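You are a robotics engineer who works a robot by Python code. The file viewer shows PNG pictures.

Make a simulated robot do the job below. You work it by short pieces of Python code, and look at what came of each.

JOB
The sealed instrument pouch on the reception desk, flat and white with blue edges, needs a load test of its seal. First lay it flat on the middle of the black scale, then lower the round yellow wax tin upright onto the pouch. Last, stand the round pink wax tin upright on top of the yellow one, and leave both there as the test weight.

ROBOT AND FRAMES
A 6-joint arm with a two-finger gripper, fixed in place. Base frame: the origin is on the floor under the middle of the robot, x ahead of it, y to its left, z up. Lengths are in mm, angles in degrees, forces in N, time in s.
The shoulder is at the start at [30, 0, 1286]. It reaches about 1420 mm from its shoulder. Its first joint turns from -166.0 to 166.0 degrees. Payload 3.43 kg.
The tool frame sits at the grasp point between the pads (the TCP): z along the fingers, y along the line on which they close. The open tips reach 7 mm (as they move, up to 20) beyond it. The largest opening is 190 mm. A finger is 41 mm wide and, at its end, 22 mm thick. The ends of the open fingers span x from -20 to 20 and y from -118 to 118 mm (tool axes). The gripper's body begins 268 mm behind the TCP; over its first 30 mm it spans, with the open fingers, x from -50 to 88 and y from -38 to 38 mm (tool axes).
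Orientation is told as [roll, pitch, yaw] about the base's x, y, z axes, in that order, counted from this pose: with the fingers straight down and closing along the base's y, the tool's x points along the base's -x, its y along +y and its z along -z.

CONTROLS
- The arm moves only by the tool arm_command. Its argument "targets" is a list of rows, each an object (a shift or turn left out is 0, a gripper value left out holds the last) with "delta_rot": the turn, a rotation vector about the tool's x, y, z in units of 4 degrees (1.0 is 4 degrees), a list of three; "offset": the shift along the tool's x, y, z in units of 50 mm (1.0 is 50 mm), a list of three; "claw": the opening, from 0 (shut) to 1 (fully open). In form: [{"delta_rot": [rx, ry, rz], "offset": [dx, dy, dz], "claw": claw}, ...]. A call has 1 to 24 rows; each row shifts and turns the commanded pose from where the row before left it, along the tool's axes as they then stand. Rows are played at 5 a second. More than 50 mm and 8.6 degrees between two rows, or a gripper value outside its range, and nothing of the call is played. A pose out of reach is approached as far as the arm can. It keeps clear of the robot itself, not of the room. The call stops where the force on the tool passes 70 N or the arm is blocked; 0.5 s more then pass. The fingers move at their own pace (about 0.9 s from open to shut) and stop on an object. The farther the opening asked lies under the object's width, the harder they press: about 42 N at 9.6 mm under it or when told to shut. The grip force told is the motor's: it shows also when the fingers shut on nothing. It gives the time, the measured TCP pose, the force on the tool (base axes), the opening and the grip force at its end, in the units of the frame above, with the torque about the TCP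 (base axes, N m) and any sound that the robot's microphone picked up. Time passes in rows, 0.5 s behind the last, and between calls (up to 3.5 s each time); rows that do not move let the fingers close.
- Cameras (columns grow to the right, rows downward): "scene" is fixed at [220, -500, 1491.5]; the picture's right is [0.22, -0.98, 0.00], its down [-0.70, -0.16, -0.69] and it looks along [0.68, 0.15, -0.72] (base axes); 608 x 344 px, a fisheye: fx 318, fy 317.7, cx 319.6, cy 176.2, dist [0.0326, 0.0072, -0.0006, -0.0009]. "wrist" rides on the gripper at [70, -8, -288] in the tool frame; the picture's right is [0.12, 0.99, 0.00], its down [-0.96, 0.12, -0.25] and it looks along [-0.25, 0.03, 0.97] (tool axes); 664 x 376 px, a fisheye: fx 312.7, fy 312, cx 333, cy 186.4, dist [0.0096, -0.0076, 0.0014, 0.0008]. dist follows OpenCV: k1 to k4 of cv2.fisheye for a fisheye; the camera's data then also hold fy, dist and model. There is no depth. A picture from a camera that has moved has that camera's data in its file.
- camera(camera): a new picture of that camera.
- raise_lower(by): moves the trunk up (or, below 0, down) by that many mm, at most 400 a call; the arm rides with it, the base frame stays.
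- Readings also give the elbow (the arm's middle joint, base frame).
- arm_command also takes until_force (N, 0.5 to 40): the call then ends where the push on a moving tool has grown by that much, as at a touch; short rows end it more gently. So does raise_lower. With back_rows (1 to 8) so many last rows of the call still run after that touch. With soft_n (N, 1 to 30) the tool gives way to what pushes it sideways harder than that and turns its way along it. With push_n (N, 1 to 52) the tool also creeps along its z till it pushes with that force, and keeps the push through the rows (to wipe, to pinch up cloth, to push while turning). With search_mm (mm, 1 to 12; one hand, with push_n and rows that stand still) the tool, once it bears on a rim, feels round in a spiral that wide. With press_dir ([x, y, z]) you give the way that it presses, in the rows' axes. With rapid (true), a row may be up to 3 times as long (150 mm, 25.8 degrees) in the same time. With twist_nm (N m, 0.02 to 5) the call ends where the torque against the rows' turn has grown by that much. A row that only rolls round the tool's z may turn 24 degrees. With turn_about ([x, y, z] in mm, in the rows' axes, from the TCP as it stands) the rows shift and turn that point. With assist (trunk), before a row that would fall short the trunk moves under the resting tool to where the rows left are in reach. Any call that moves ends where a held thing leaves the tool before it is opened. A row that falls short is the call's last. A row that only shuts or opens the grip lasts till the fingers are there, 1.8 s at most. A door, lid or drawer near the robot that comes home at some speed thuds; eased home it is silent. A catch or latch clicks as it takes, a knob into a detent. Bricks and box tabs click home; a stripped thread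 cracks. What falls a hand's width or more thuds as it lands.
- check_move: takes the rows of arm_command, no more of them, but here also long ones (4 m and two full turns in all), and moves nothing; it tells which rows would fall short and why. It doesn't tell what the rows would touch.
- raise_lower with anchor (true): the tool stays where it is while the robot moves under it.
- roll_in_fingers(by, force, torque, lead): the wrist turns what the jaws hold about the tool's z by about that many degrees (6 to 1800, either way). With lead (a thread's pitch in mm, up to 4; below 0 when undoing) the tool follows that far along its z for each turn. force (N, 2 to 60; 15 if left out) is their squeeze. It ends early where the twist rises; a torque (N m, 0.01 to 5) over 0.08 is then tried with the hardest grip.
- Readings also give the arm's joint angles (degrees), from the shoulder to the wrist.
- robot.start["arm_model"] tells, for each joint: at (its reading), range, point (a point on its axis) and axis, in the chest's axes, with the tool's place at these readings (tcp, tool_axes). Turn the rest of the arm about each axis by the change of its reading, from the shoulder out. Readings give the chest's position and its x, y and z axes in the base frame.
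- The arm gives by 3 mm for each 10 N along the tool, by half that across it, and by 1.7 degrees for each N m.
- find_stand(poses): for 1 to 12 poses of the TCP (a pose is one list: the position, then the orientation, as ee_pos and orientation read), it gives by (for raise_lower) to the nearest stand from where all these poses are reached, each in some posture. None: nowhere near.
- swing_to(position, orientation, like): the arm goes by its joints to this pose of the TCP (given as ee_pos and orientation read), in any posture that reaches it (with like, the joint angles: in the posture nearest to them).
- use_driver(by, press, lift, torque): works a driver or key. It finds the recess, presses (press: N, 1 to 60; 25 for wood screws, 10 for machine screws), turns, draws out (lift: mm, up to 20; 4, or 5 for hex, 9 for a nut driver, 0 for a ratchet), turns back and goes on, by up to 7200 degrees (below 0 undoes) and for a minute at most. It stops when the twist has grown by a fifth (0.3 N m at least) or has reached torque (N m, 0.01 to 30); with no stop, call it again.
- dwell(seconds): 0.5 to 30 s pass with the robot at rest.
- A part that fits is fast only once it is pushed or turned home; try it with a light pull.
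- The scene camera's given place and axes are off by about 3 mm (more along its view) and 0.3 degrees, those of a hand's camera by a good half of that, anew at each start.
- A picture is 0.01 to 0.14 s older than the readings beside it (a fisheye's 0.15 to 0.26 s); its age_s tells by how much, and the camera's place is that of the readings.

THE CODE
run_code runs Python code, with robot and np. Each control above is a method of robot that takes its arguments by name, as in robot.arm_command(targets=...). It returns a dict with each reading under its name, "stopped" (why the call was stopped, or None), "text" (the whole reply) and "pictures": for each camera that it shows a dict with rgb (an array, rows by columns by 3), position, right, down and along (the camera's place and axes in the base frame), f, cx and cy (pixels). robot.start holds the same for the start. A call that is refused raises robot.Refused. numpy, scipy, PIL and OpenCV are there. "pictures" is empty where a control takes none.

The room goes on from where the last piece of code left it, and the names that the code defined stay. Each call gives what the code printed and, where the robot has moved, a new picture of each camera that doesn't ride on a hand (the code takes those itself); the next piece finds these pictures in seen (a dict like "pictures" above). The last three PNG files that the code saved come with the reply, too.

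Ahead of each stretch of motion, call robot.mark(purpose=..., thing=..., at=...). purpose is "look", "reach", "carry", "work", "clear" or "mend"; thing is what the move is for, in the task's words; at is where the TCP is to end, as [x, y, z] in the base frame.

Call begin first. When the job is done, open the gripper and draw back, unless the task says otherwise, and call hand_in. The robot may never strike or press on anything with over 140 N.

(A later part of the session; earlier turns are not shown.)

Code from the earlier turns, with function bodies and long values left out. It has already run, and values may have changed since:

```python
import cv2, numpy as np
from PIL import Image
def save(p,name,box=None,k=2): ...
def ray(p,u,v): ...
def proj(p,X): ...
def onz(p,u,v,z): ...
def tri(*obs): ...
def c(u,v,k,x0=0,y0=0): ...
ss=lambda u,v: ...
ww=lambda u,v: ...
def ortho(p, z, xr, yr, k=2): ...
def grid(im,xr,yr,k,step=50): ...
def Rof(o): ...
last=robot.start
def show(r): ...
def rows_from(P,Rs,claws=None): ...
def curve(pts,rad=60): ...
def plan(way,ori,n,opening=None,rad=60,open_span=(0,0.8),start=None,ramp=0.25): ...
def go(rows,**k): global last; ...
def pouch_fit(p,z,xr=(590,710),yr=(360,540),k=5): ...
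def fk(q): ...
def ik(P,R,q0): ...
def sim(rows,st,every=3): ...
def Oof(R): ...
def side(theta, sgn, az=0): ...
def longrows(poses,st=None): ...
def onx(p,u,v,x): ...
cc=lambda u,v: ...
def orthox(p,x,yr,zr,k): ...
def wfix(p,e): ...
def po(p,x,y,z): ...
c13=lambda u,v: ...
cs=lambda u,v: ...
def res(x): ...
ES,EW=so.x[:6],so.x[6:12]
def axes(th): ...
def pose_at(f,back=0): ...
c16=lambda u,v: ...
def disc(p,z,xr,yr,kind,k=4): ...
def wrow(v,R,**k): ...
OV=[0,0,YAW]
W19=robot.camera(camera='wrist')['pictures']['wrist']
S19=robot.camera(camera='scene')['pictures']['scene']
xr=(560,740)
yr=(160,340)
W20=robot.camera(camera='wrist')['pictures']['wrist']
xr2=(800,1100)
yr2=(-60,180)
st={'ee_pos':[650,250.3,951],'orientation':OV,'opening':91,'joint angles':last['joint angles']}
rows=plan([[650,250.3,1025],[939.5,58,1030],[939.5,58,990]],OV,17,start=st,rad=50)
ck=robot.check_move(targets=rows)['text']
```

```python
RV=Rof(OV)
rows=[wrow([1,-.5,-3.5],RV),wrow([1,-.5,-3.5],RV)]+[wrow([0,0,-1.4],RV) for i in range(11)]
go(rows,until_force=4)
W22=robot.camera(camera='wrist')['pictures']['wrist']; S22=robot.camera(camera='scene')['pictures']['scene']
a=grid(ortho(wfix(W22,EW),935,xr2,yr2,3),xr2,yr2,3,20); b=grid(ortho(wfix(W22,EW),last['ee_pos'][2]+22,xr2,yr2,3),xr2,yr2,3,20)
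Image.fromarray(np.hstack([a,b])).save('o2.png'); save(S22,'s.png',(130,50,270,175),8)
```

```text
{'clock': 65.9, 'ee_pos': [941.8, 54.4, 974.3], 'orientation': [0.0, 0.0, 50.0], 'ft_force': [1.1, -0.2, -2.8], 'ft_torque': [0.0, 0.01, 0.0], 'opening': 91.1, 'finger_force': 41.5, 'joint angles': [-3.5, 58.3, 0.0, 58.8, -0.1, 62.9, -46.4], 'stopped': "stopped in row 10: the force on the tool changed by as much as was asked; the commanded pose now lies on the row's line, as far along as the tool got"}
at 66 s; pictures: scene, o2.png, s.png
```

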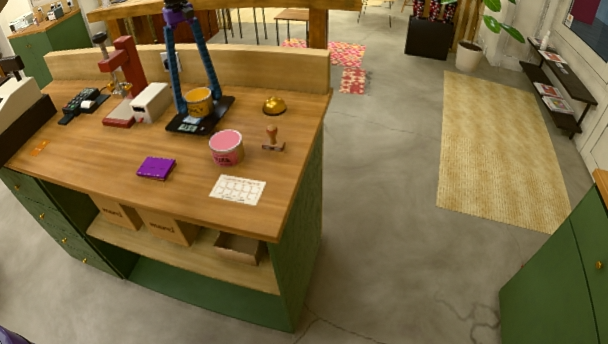

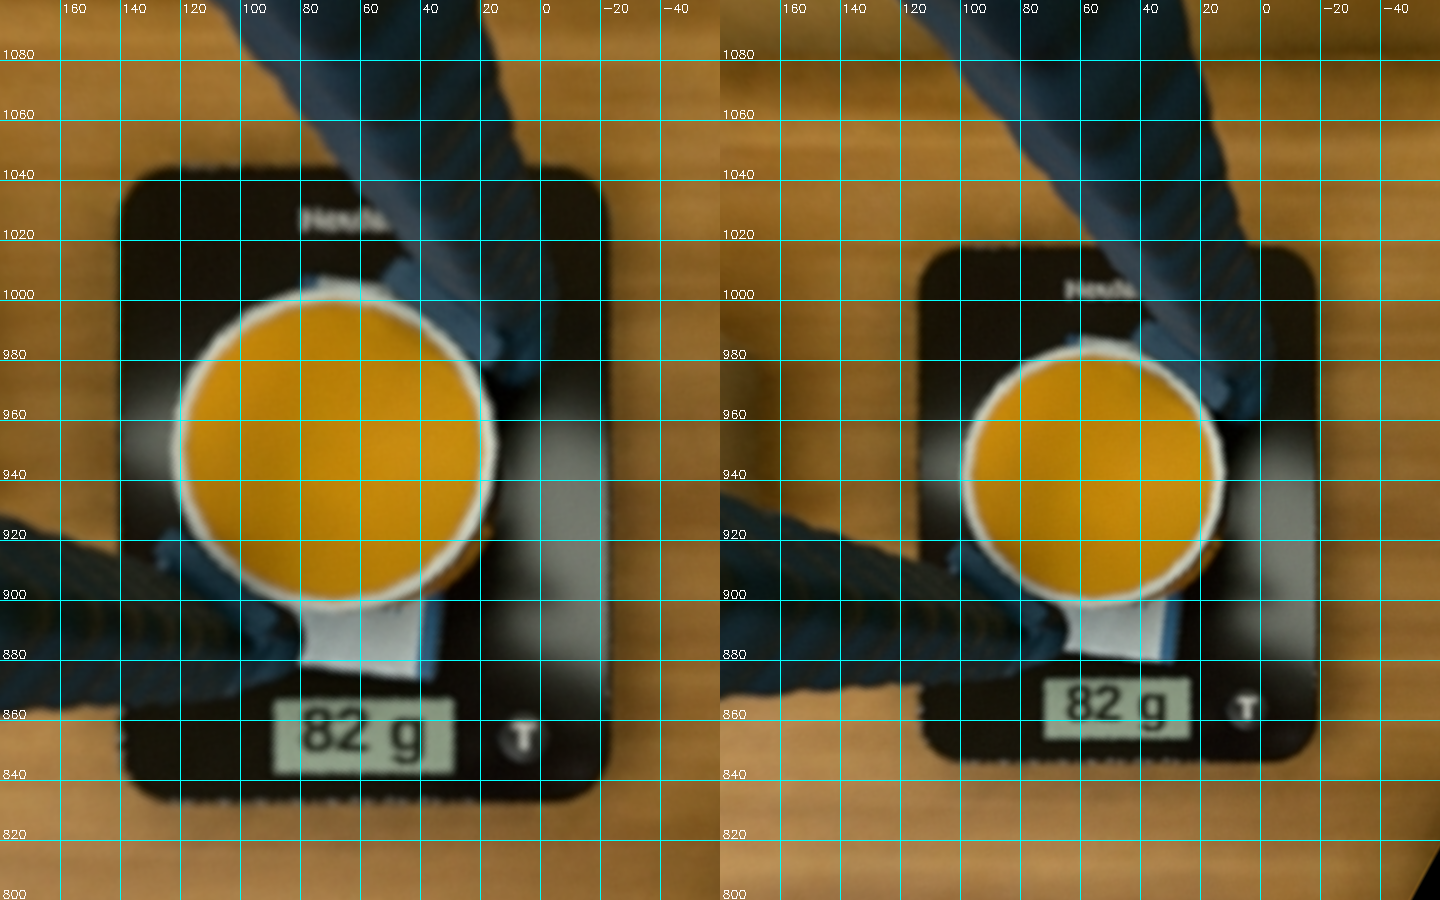

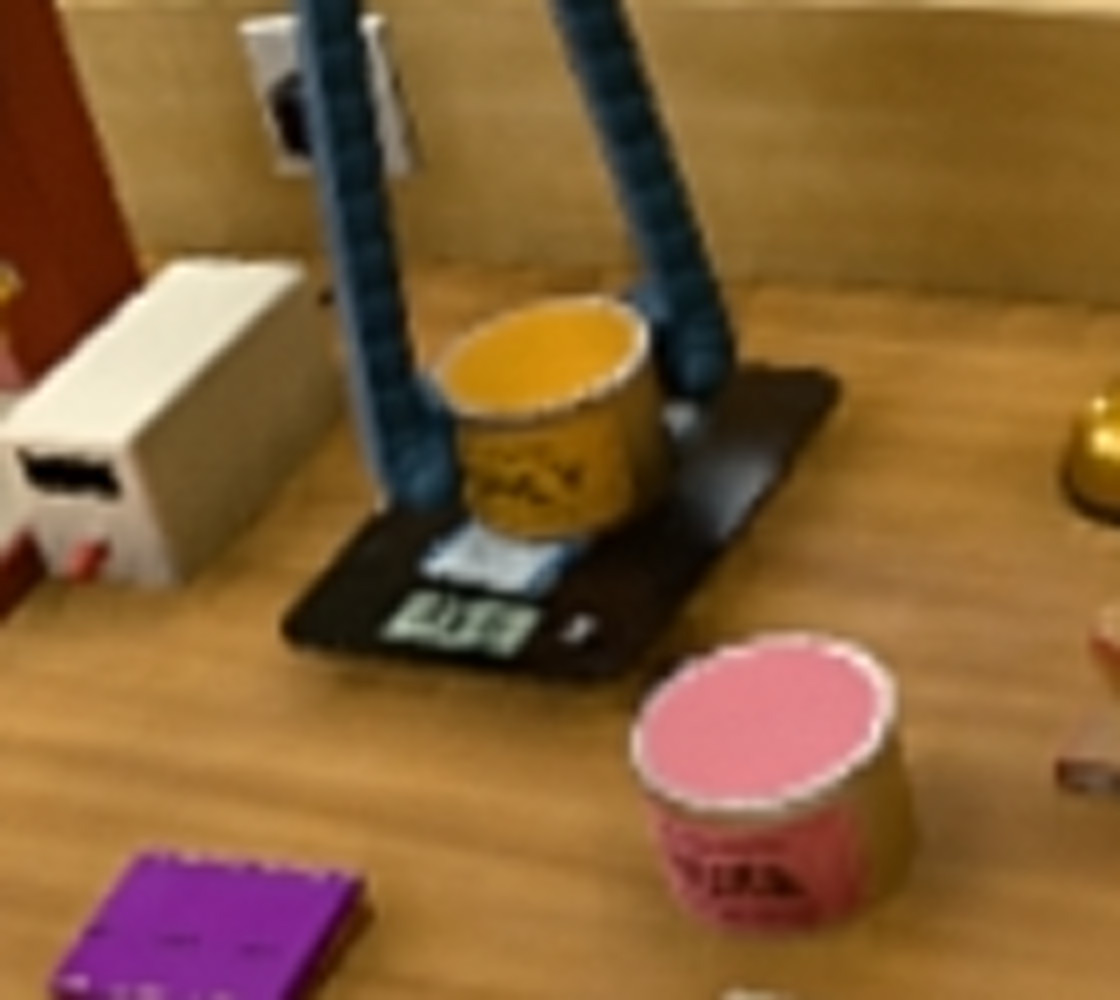

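```python
robot.mark(purpose='clear',thing='yellow wax tin',at=[941.5,55,1020])
go([wrow([0,0,-0.7],RV,claw=92/190),{'claw':106/190},wrow([0,0,4],RV,claw=120/190),wrow([0,0,12],RV,claw=125/190),wrow([0,0,16],RV),wrow([0,0,14],RV)])
OP=[0,0,85]
robot.mark(purpose='reach',thing='pink wax tin',at=[777,-119,951])
rows=plan([[925,38,1042],[777,-119,1030],[777,-119,1005]],OP,10,rad=40)
go(rows)
W23=robot.camera(camera='wrist')['pictures']['wrist']; S23=robot.camera(camera='scene')['pictures']['scene']
xr=(690,870);yr=(-210,-30)
a=grid(ortho(wfix(W23,EW),973,xr,yr,4),xr,yr,4,20)
xr3=(850,1030);yr3=(-30,150)
b=grid(ortho(wfix(W23,EW),996,xr3,yr3,4),xr3,yr3,4,20)
Image.fromarray(np.hstack([a,b])).save('o1.png'); save(S23,'s.png',(130,50,310,200),7); save(W23,'w.png',None,2)
```

```text
{'clock': 67.6, 'ee_pos': [940.7, 56.5, 1018.6], 'orientation': [-0.1, -0.1, 50.0], 'ft_force': [-0.4, 0.3, 0.7], 'ft_torque': [0.01, 0.0, -0.02], 'opening': 124.8, 'finger_force': 0.0, 'joint angles': [-3.5, 56.1, 0.0, 57.5, -0.1, 66.4, -46.4], 'stopped': None}
max step 34.6 4.6
{'clock': 70.1, 'ee_pos': [775.5, -119.8, 1003.3], 'orientation': [0.4, 0.0, 85.1], 'ft_force': [0.1, -0.8, 0.3], 'ft_torque': [0.0, 0.04, -0.02], 'opening': 124.8, 'finger_force': 0.2, 'joint angles': [9.1, 41.5, 0.0, 91.4, -0.2, 47.3, -94.0], 'stopped': None}
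at 70 s; pictures: scene, o1.png, s.png, w.png
```

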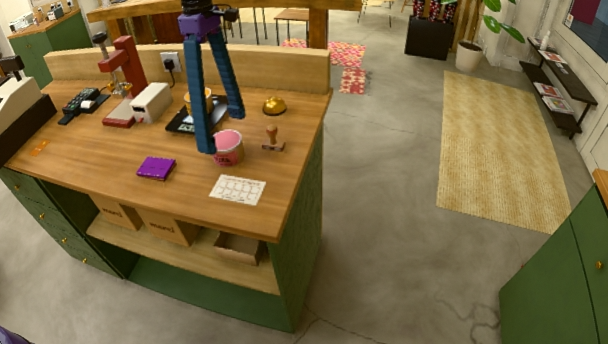

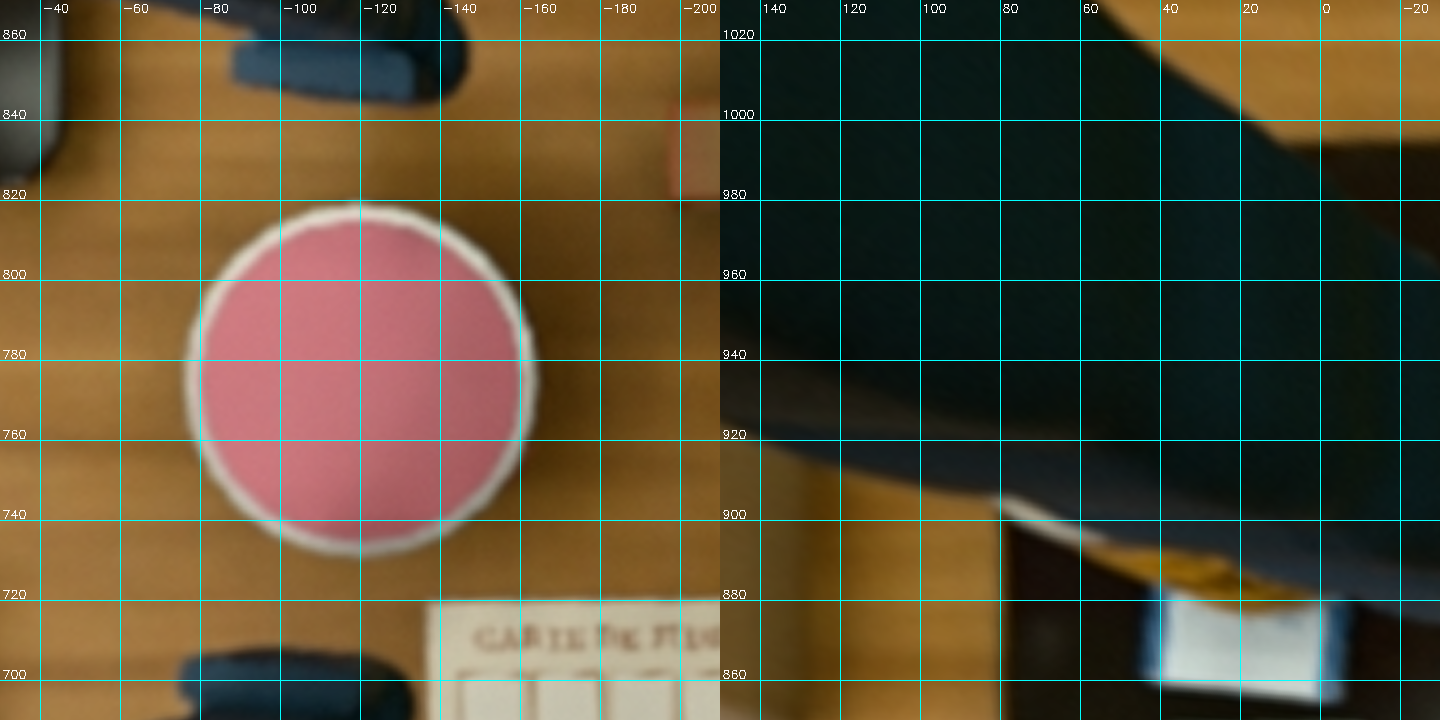

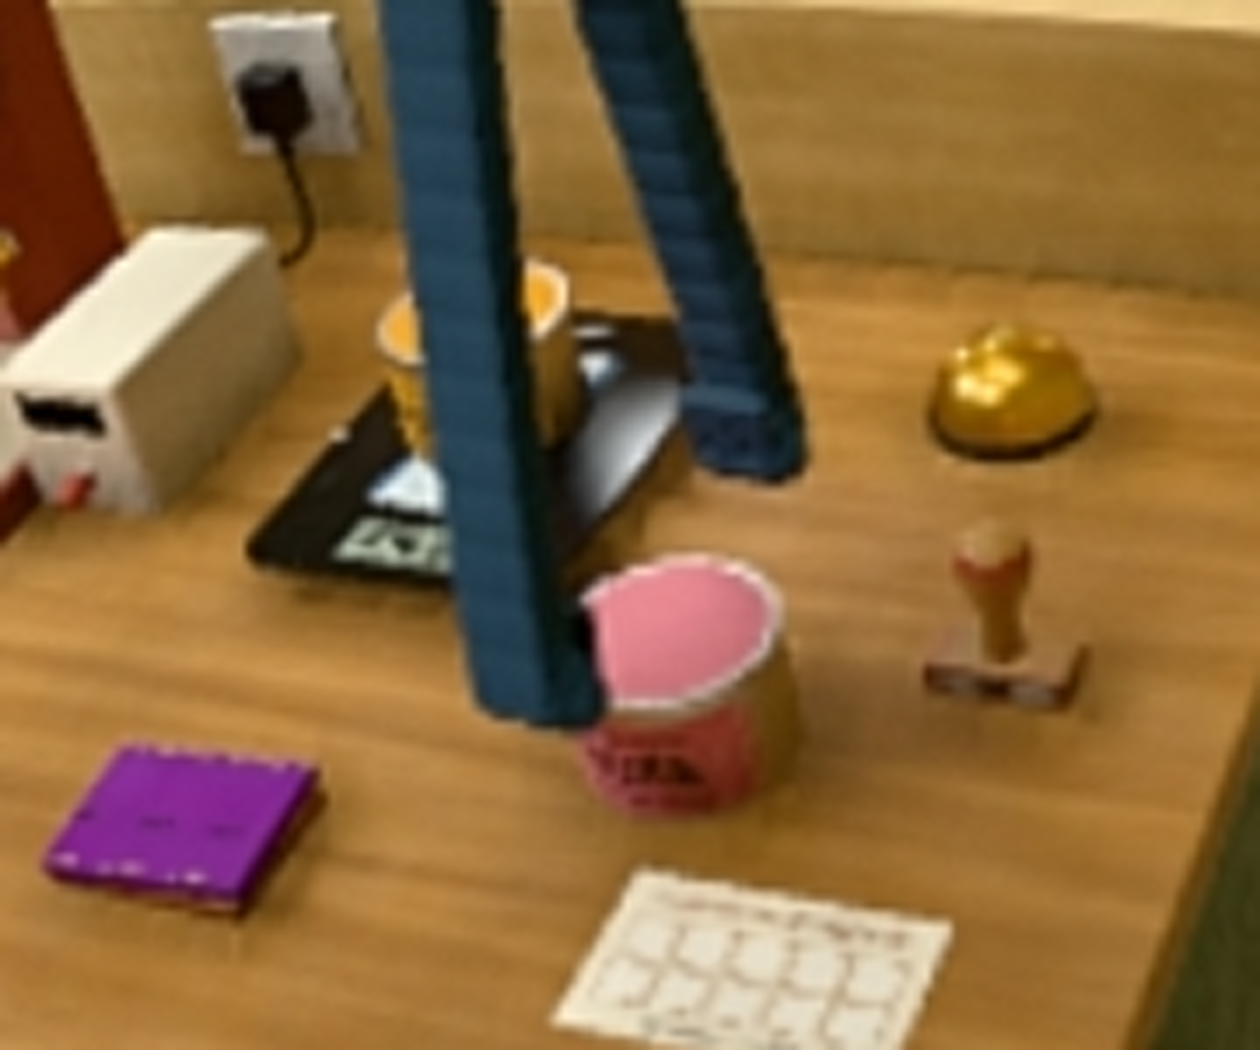

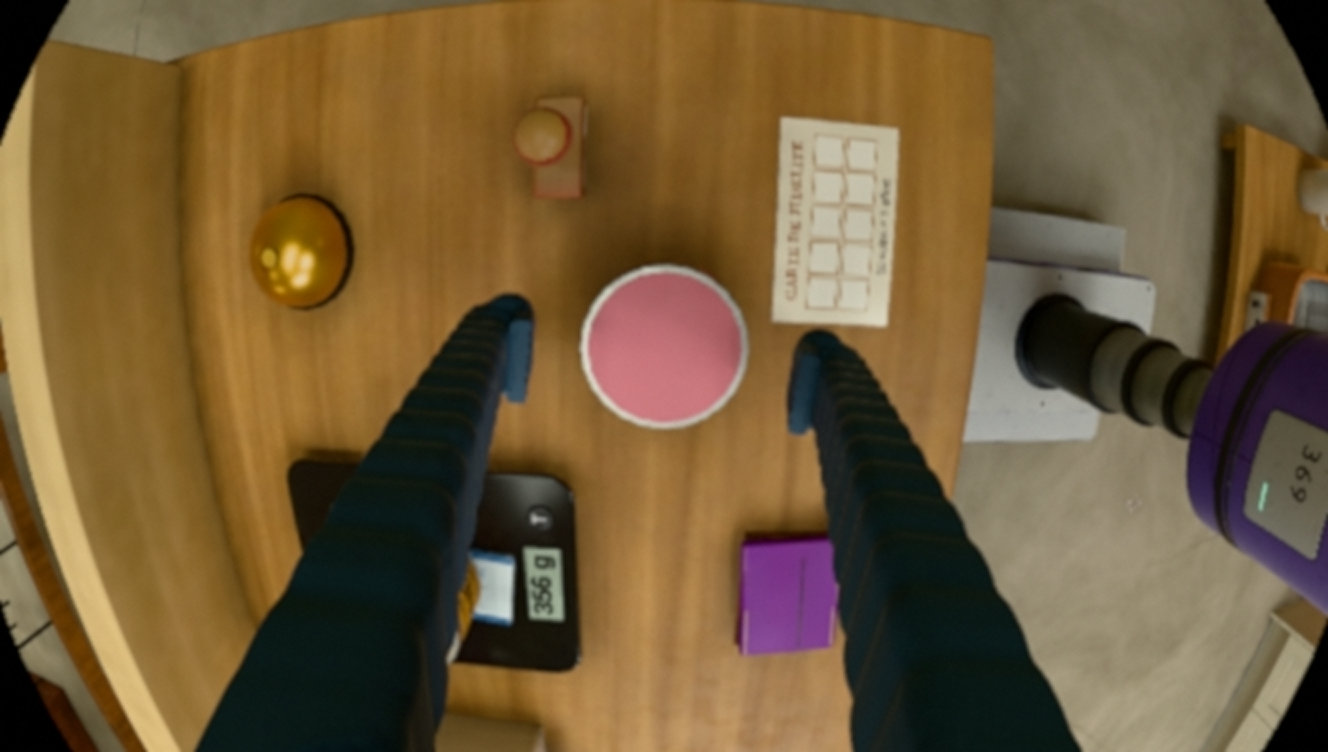

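```python
st={'ee_pos':[776,-119.6,1003.8],'orientation':[0.2,0,85],'opening':125}
rows=plan([[775,-120,951]],OP,5,start=st,opening=106,open_span=(0.3,1))+[{'claw':o/190} for o in (96,88,76,76)]
r=go(rows)
if 86<r['opening']<95 and r['finger_force']>30:
    st={'ee_pos':[775,-120,951],'orientation':OP,'opening':91}
    rows=plan([[775,-120,1075],[941.5,55.5,1080],[941.5,55.5,1050]],OP,16,start=st,rad=65)
    ck=robot.check_move(targets=rows)['text']; print(ck)
    if 'every row' in ck:
        robot.mark(purpose='carry',thing='pink wax tin',at=[941.5,55.5,1036])
        go(rows)
W24=robot.camera(camera='wrist')['pictures']['wrist']; S24=robot.camera(camera='scene')['pictures']['scene']
a=grid(ortho(wfix(W24,EW),996,xr3,yr3,4),xr3,yr3,4,20); b=grid(ortho(wfix(W24,EW),last['ee_pos'][2]+22,xr3,yr3,4),xr3,yr3,4,20)
Image.fromarray(np.hstack([a,b])).save('o2.png'); save(S24,'s.png',(130,40,270,155),8)
```

```text
max step 13.9 0.1
{'clock': 72.5, 'ee_pos': [774.7, -118.9, 953.7], 'orientation': [0.0, -0.1, 85.1], 'ft_force': [0.4, 0.1, 0.1], 'ft_torque': [-0.04, -0.02, 0.01], 'opening': 90.1, 'finger_force': 39.9, 'joint angles': [9.2, 44.6, 0.0, 93.2, 0.1, 42.2, -94.4], 'stopped': None}
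mean force [-0.35, 0.48, 0.45]
max step 29.9 0.0
every row is in reach
{'clock': 76.1, 'ee_pos': [941.6, 55.2, 1052.4], 'orientation': [0.1, -0.1, 85.1], 'ft_force': [-0.2, 1.5, -3.8], 'ft_torque': [0.02, -0.01, 0.03], 'opening': 90.1, 'finger_force': 39.8, 'joint angles': [-3.5, 55.2, 0.0, 54.8, 0.1, 70.1, -81.7], 'stopped': None}
at 76 s; pictures: scene, o2.png, s.png
```

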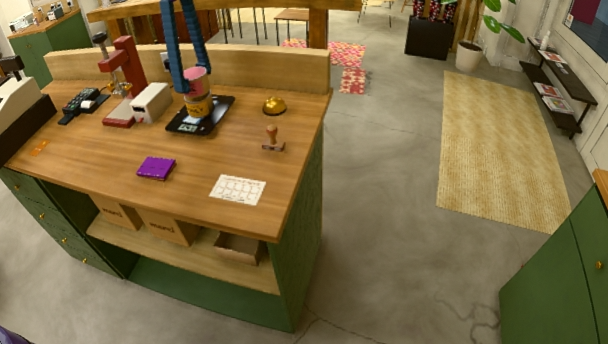

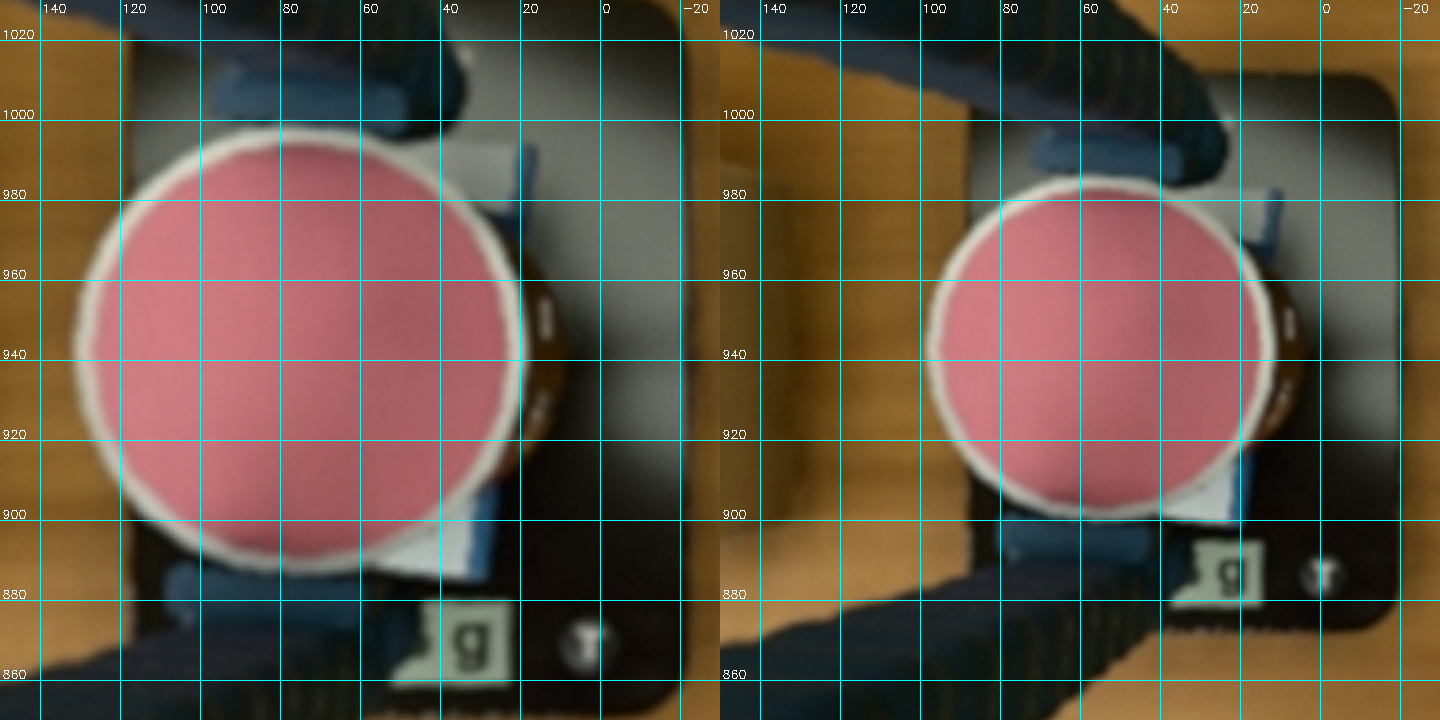

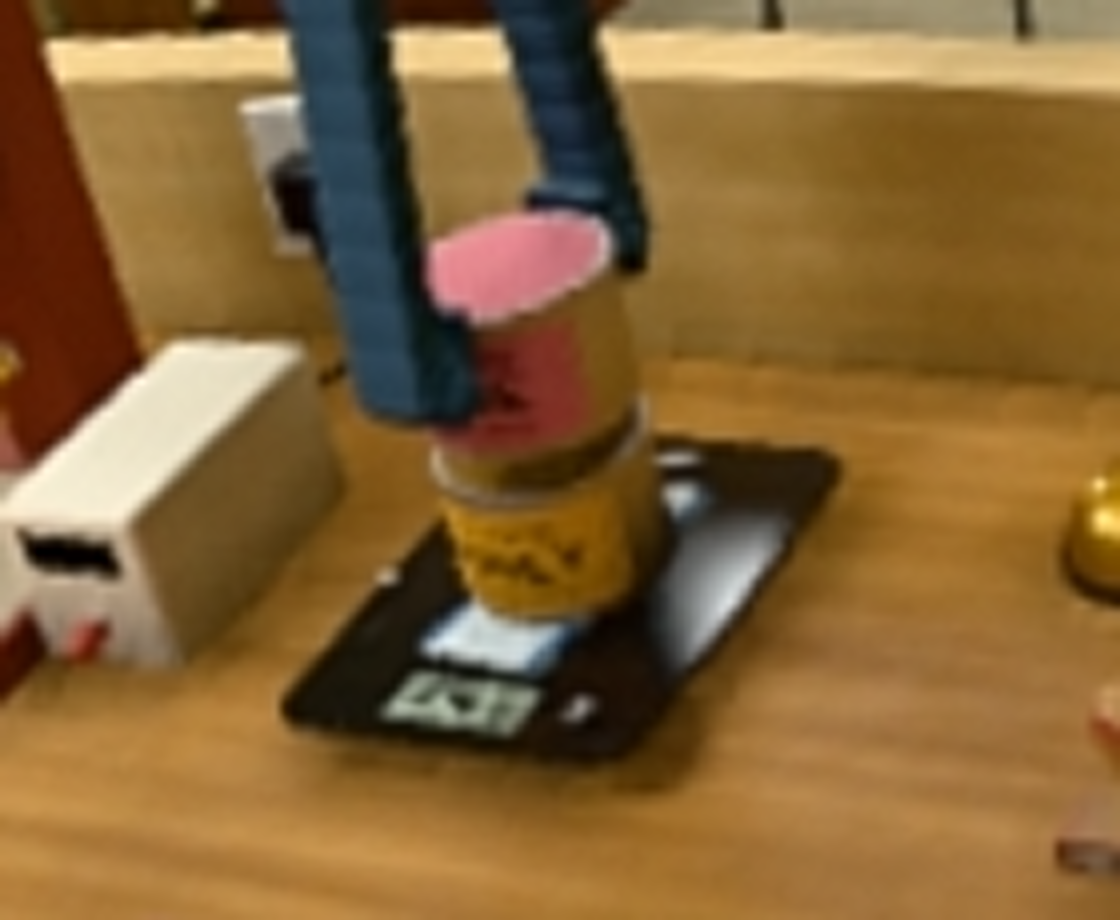

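```python
RP=Rof(OP)
rows=[wrow([-.5,0,-3.5],RP),wrow([-.5,0,-3.5],RP)]+[wrow([0,0,-1.4],RP) for i in range(11)]
go(rows,until_force=4)
W25=robot.camera(camera='wrist')['pictures']['wrist']; S25=robot.camera(camera='scene')['pictures']['scene']
save(W25,'w.png',(230,90,430,280),5); save(S25,'s.png',(130,40,270,155),8)
```

```text
{'clock': 78.4, 'ee_pos': [940.6, 55.0, 1038.6], 'orientation': [0.1, -0.1, 85.1], 'ft_force': [0.2, 0.0, -2.4], 'ft_torque': [-0.04, -0.03, -0.01], 'opening': 90.1, 'finger_force': 40.2, 'joint angles': [-3.4, 55.5, 0.0, 55.9, 0.1, 68.6, -81.7], 'stopped': "stopped in row 9: the force on the tool changed by as much as was asked; the commanded pose now lies on the row's line, as far along as the tool got"}
at 78 s; pictures: scene, w.png, s.png
```

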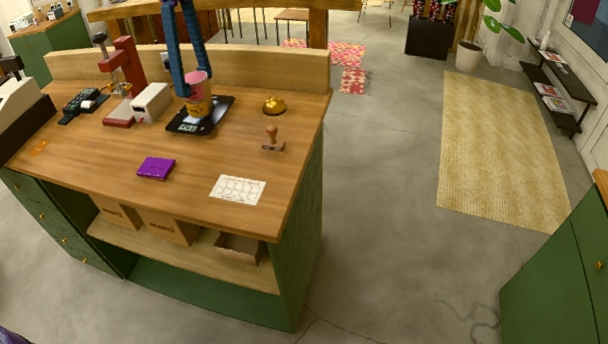

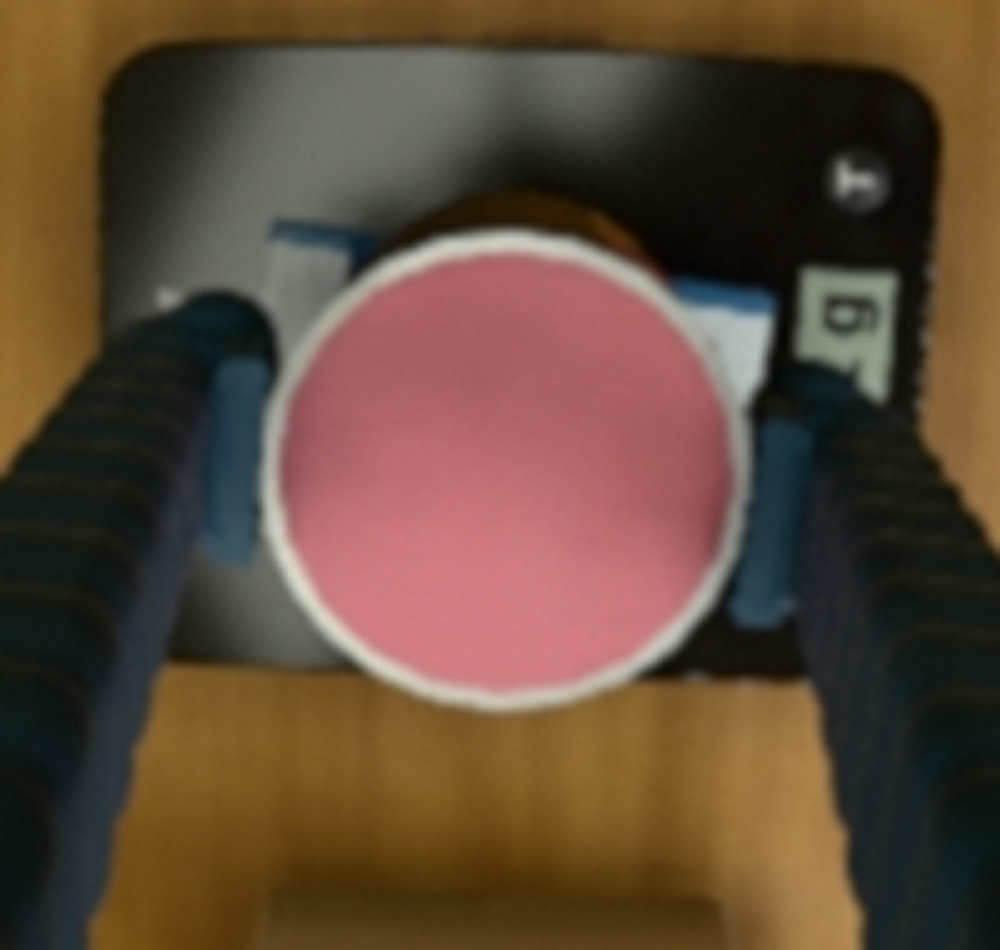

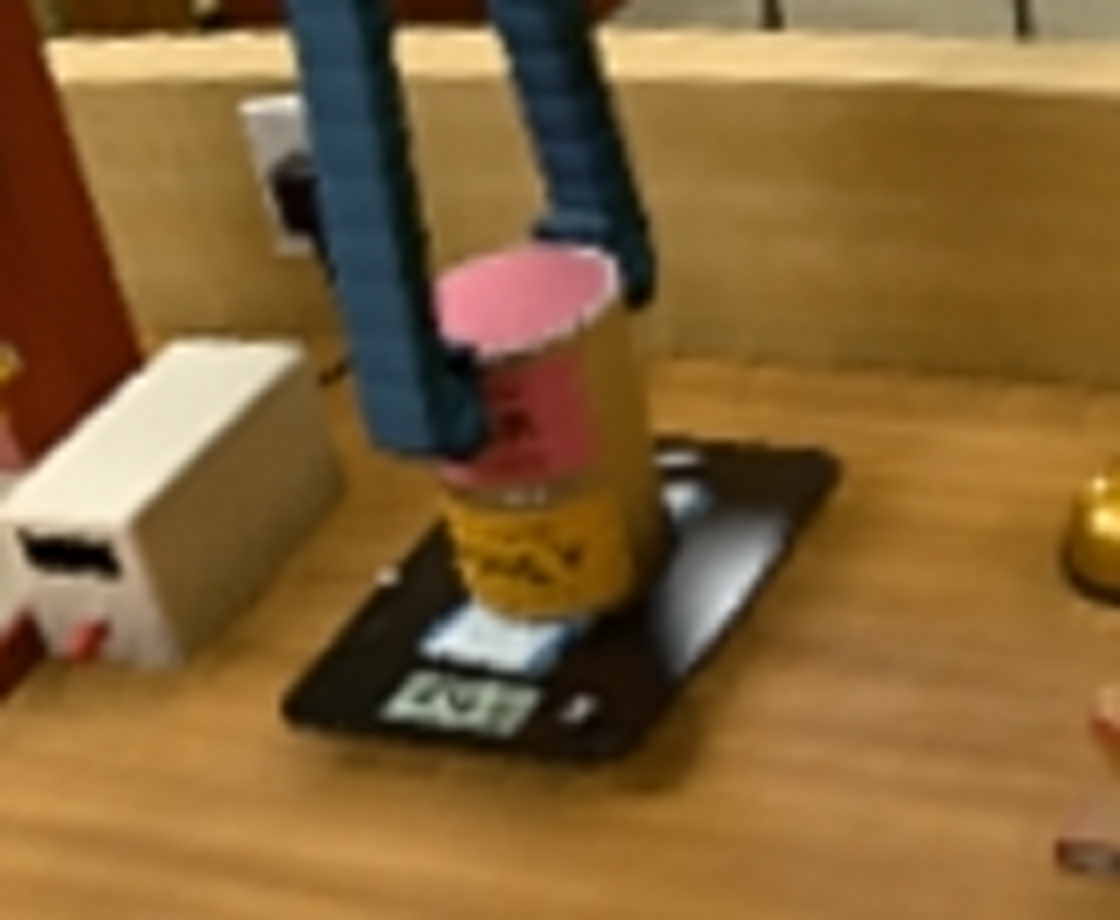

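```python
st={'ee_pos':[940.6,55,1038],'orientation':OP,'opening':122}
rows=[wrow([0,0,-0.6],RP,claw=92/190),{'claw':107/190},{'claw':122/190}]+plan([[940,55,1125],[770,90,1150]],OP,11,start=st,rad=35,opening=160,open_span=(0,0.5))
ck=robot.check_move(targets=rows)['text']; print(ck)
if 'every row' in ck:
    robot.mark(purpose='clear',thing='pink wax tin',at=[770,90,1150])
    go(rows)
W26=robot.camera(camera='wrist')['pictures']['wrist']; S26=robot.camera(camera='scene')['pictures']['scene']
save(W26,'w.png',None,2); save(S26,'s.png',(130,40,270,155),8); save(S26,'s2.png',(0,40,340,260),4)
```

```text
max step 30.4 0.0
every row is in reach
{'clock': 82.1, 'ee_pos': [769.8, 92.3, 1150.4], 'orientation': [-0.2, 0.2, 85.0], 'ft_force': [-1.4, 0.6, -0.3], 'ft_torque': [0.0, 0.04, -0.01], 'opening': 159.6, 'finger_force': 0.0, 'joint angles': [-7.2, 32.9, 0.0, 86.6, -0.2, 60.4, -77.8], 'stopped': None}
at 82 s; pictures: scene, w.png, s.png, s2.png
```

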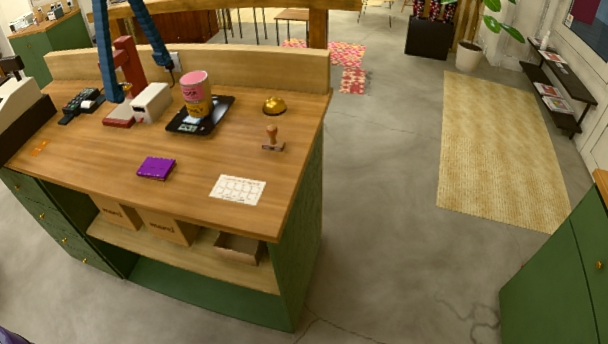

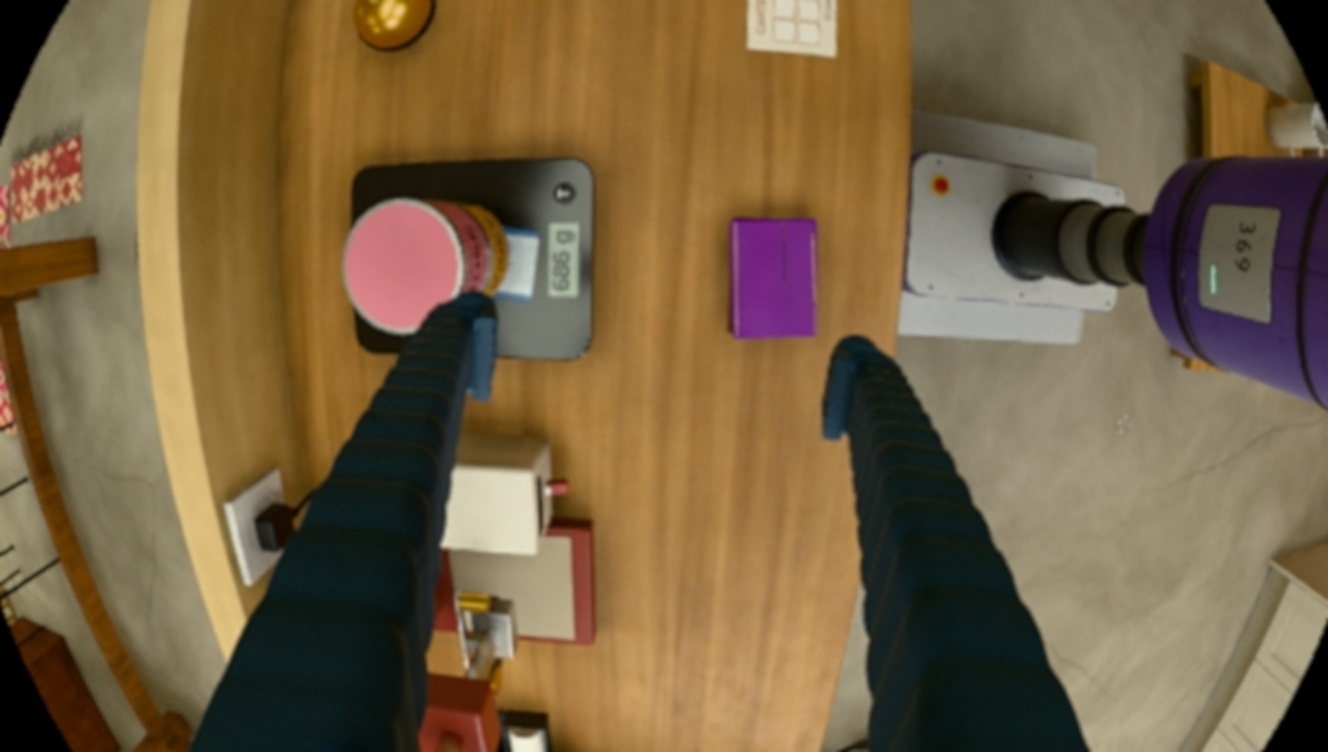

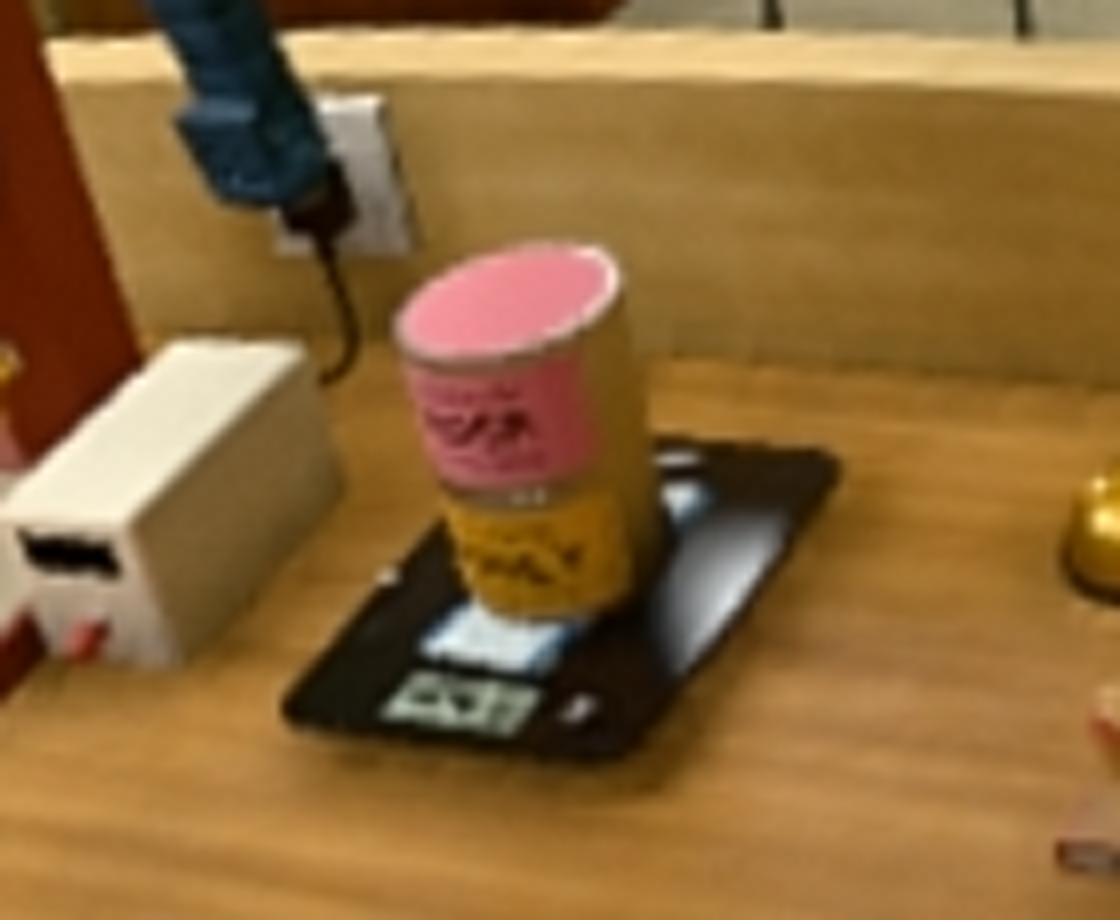

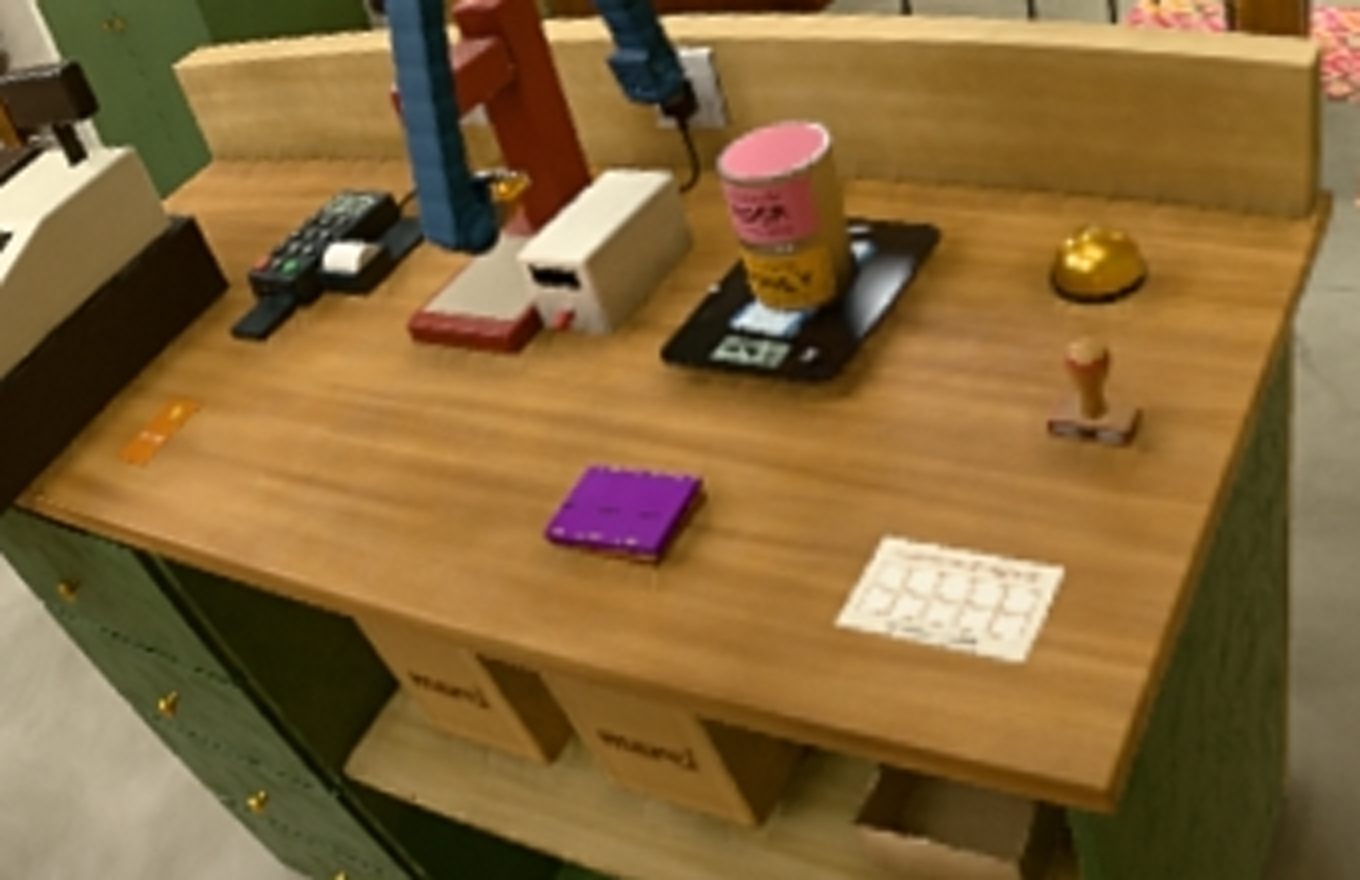

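Request:
hand_in()

```text
Handed in.
```

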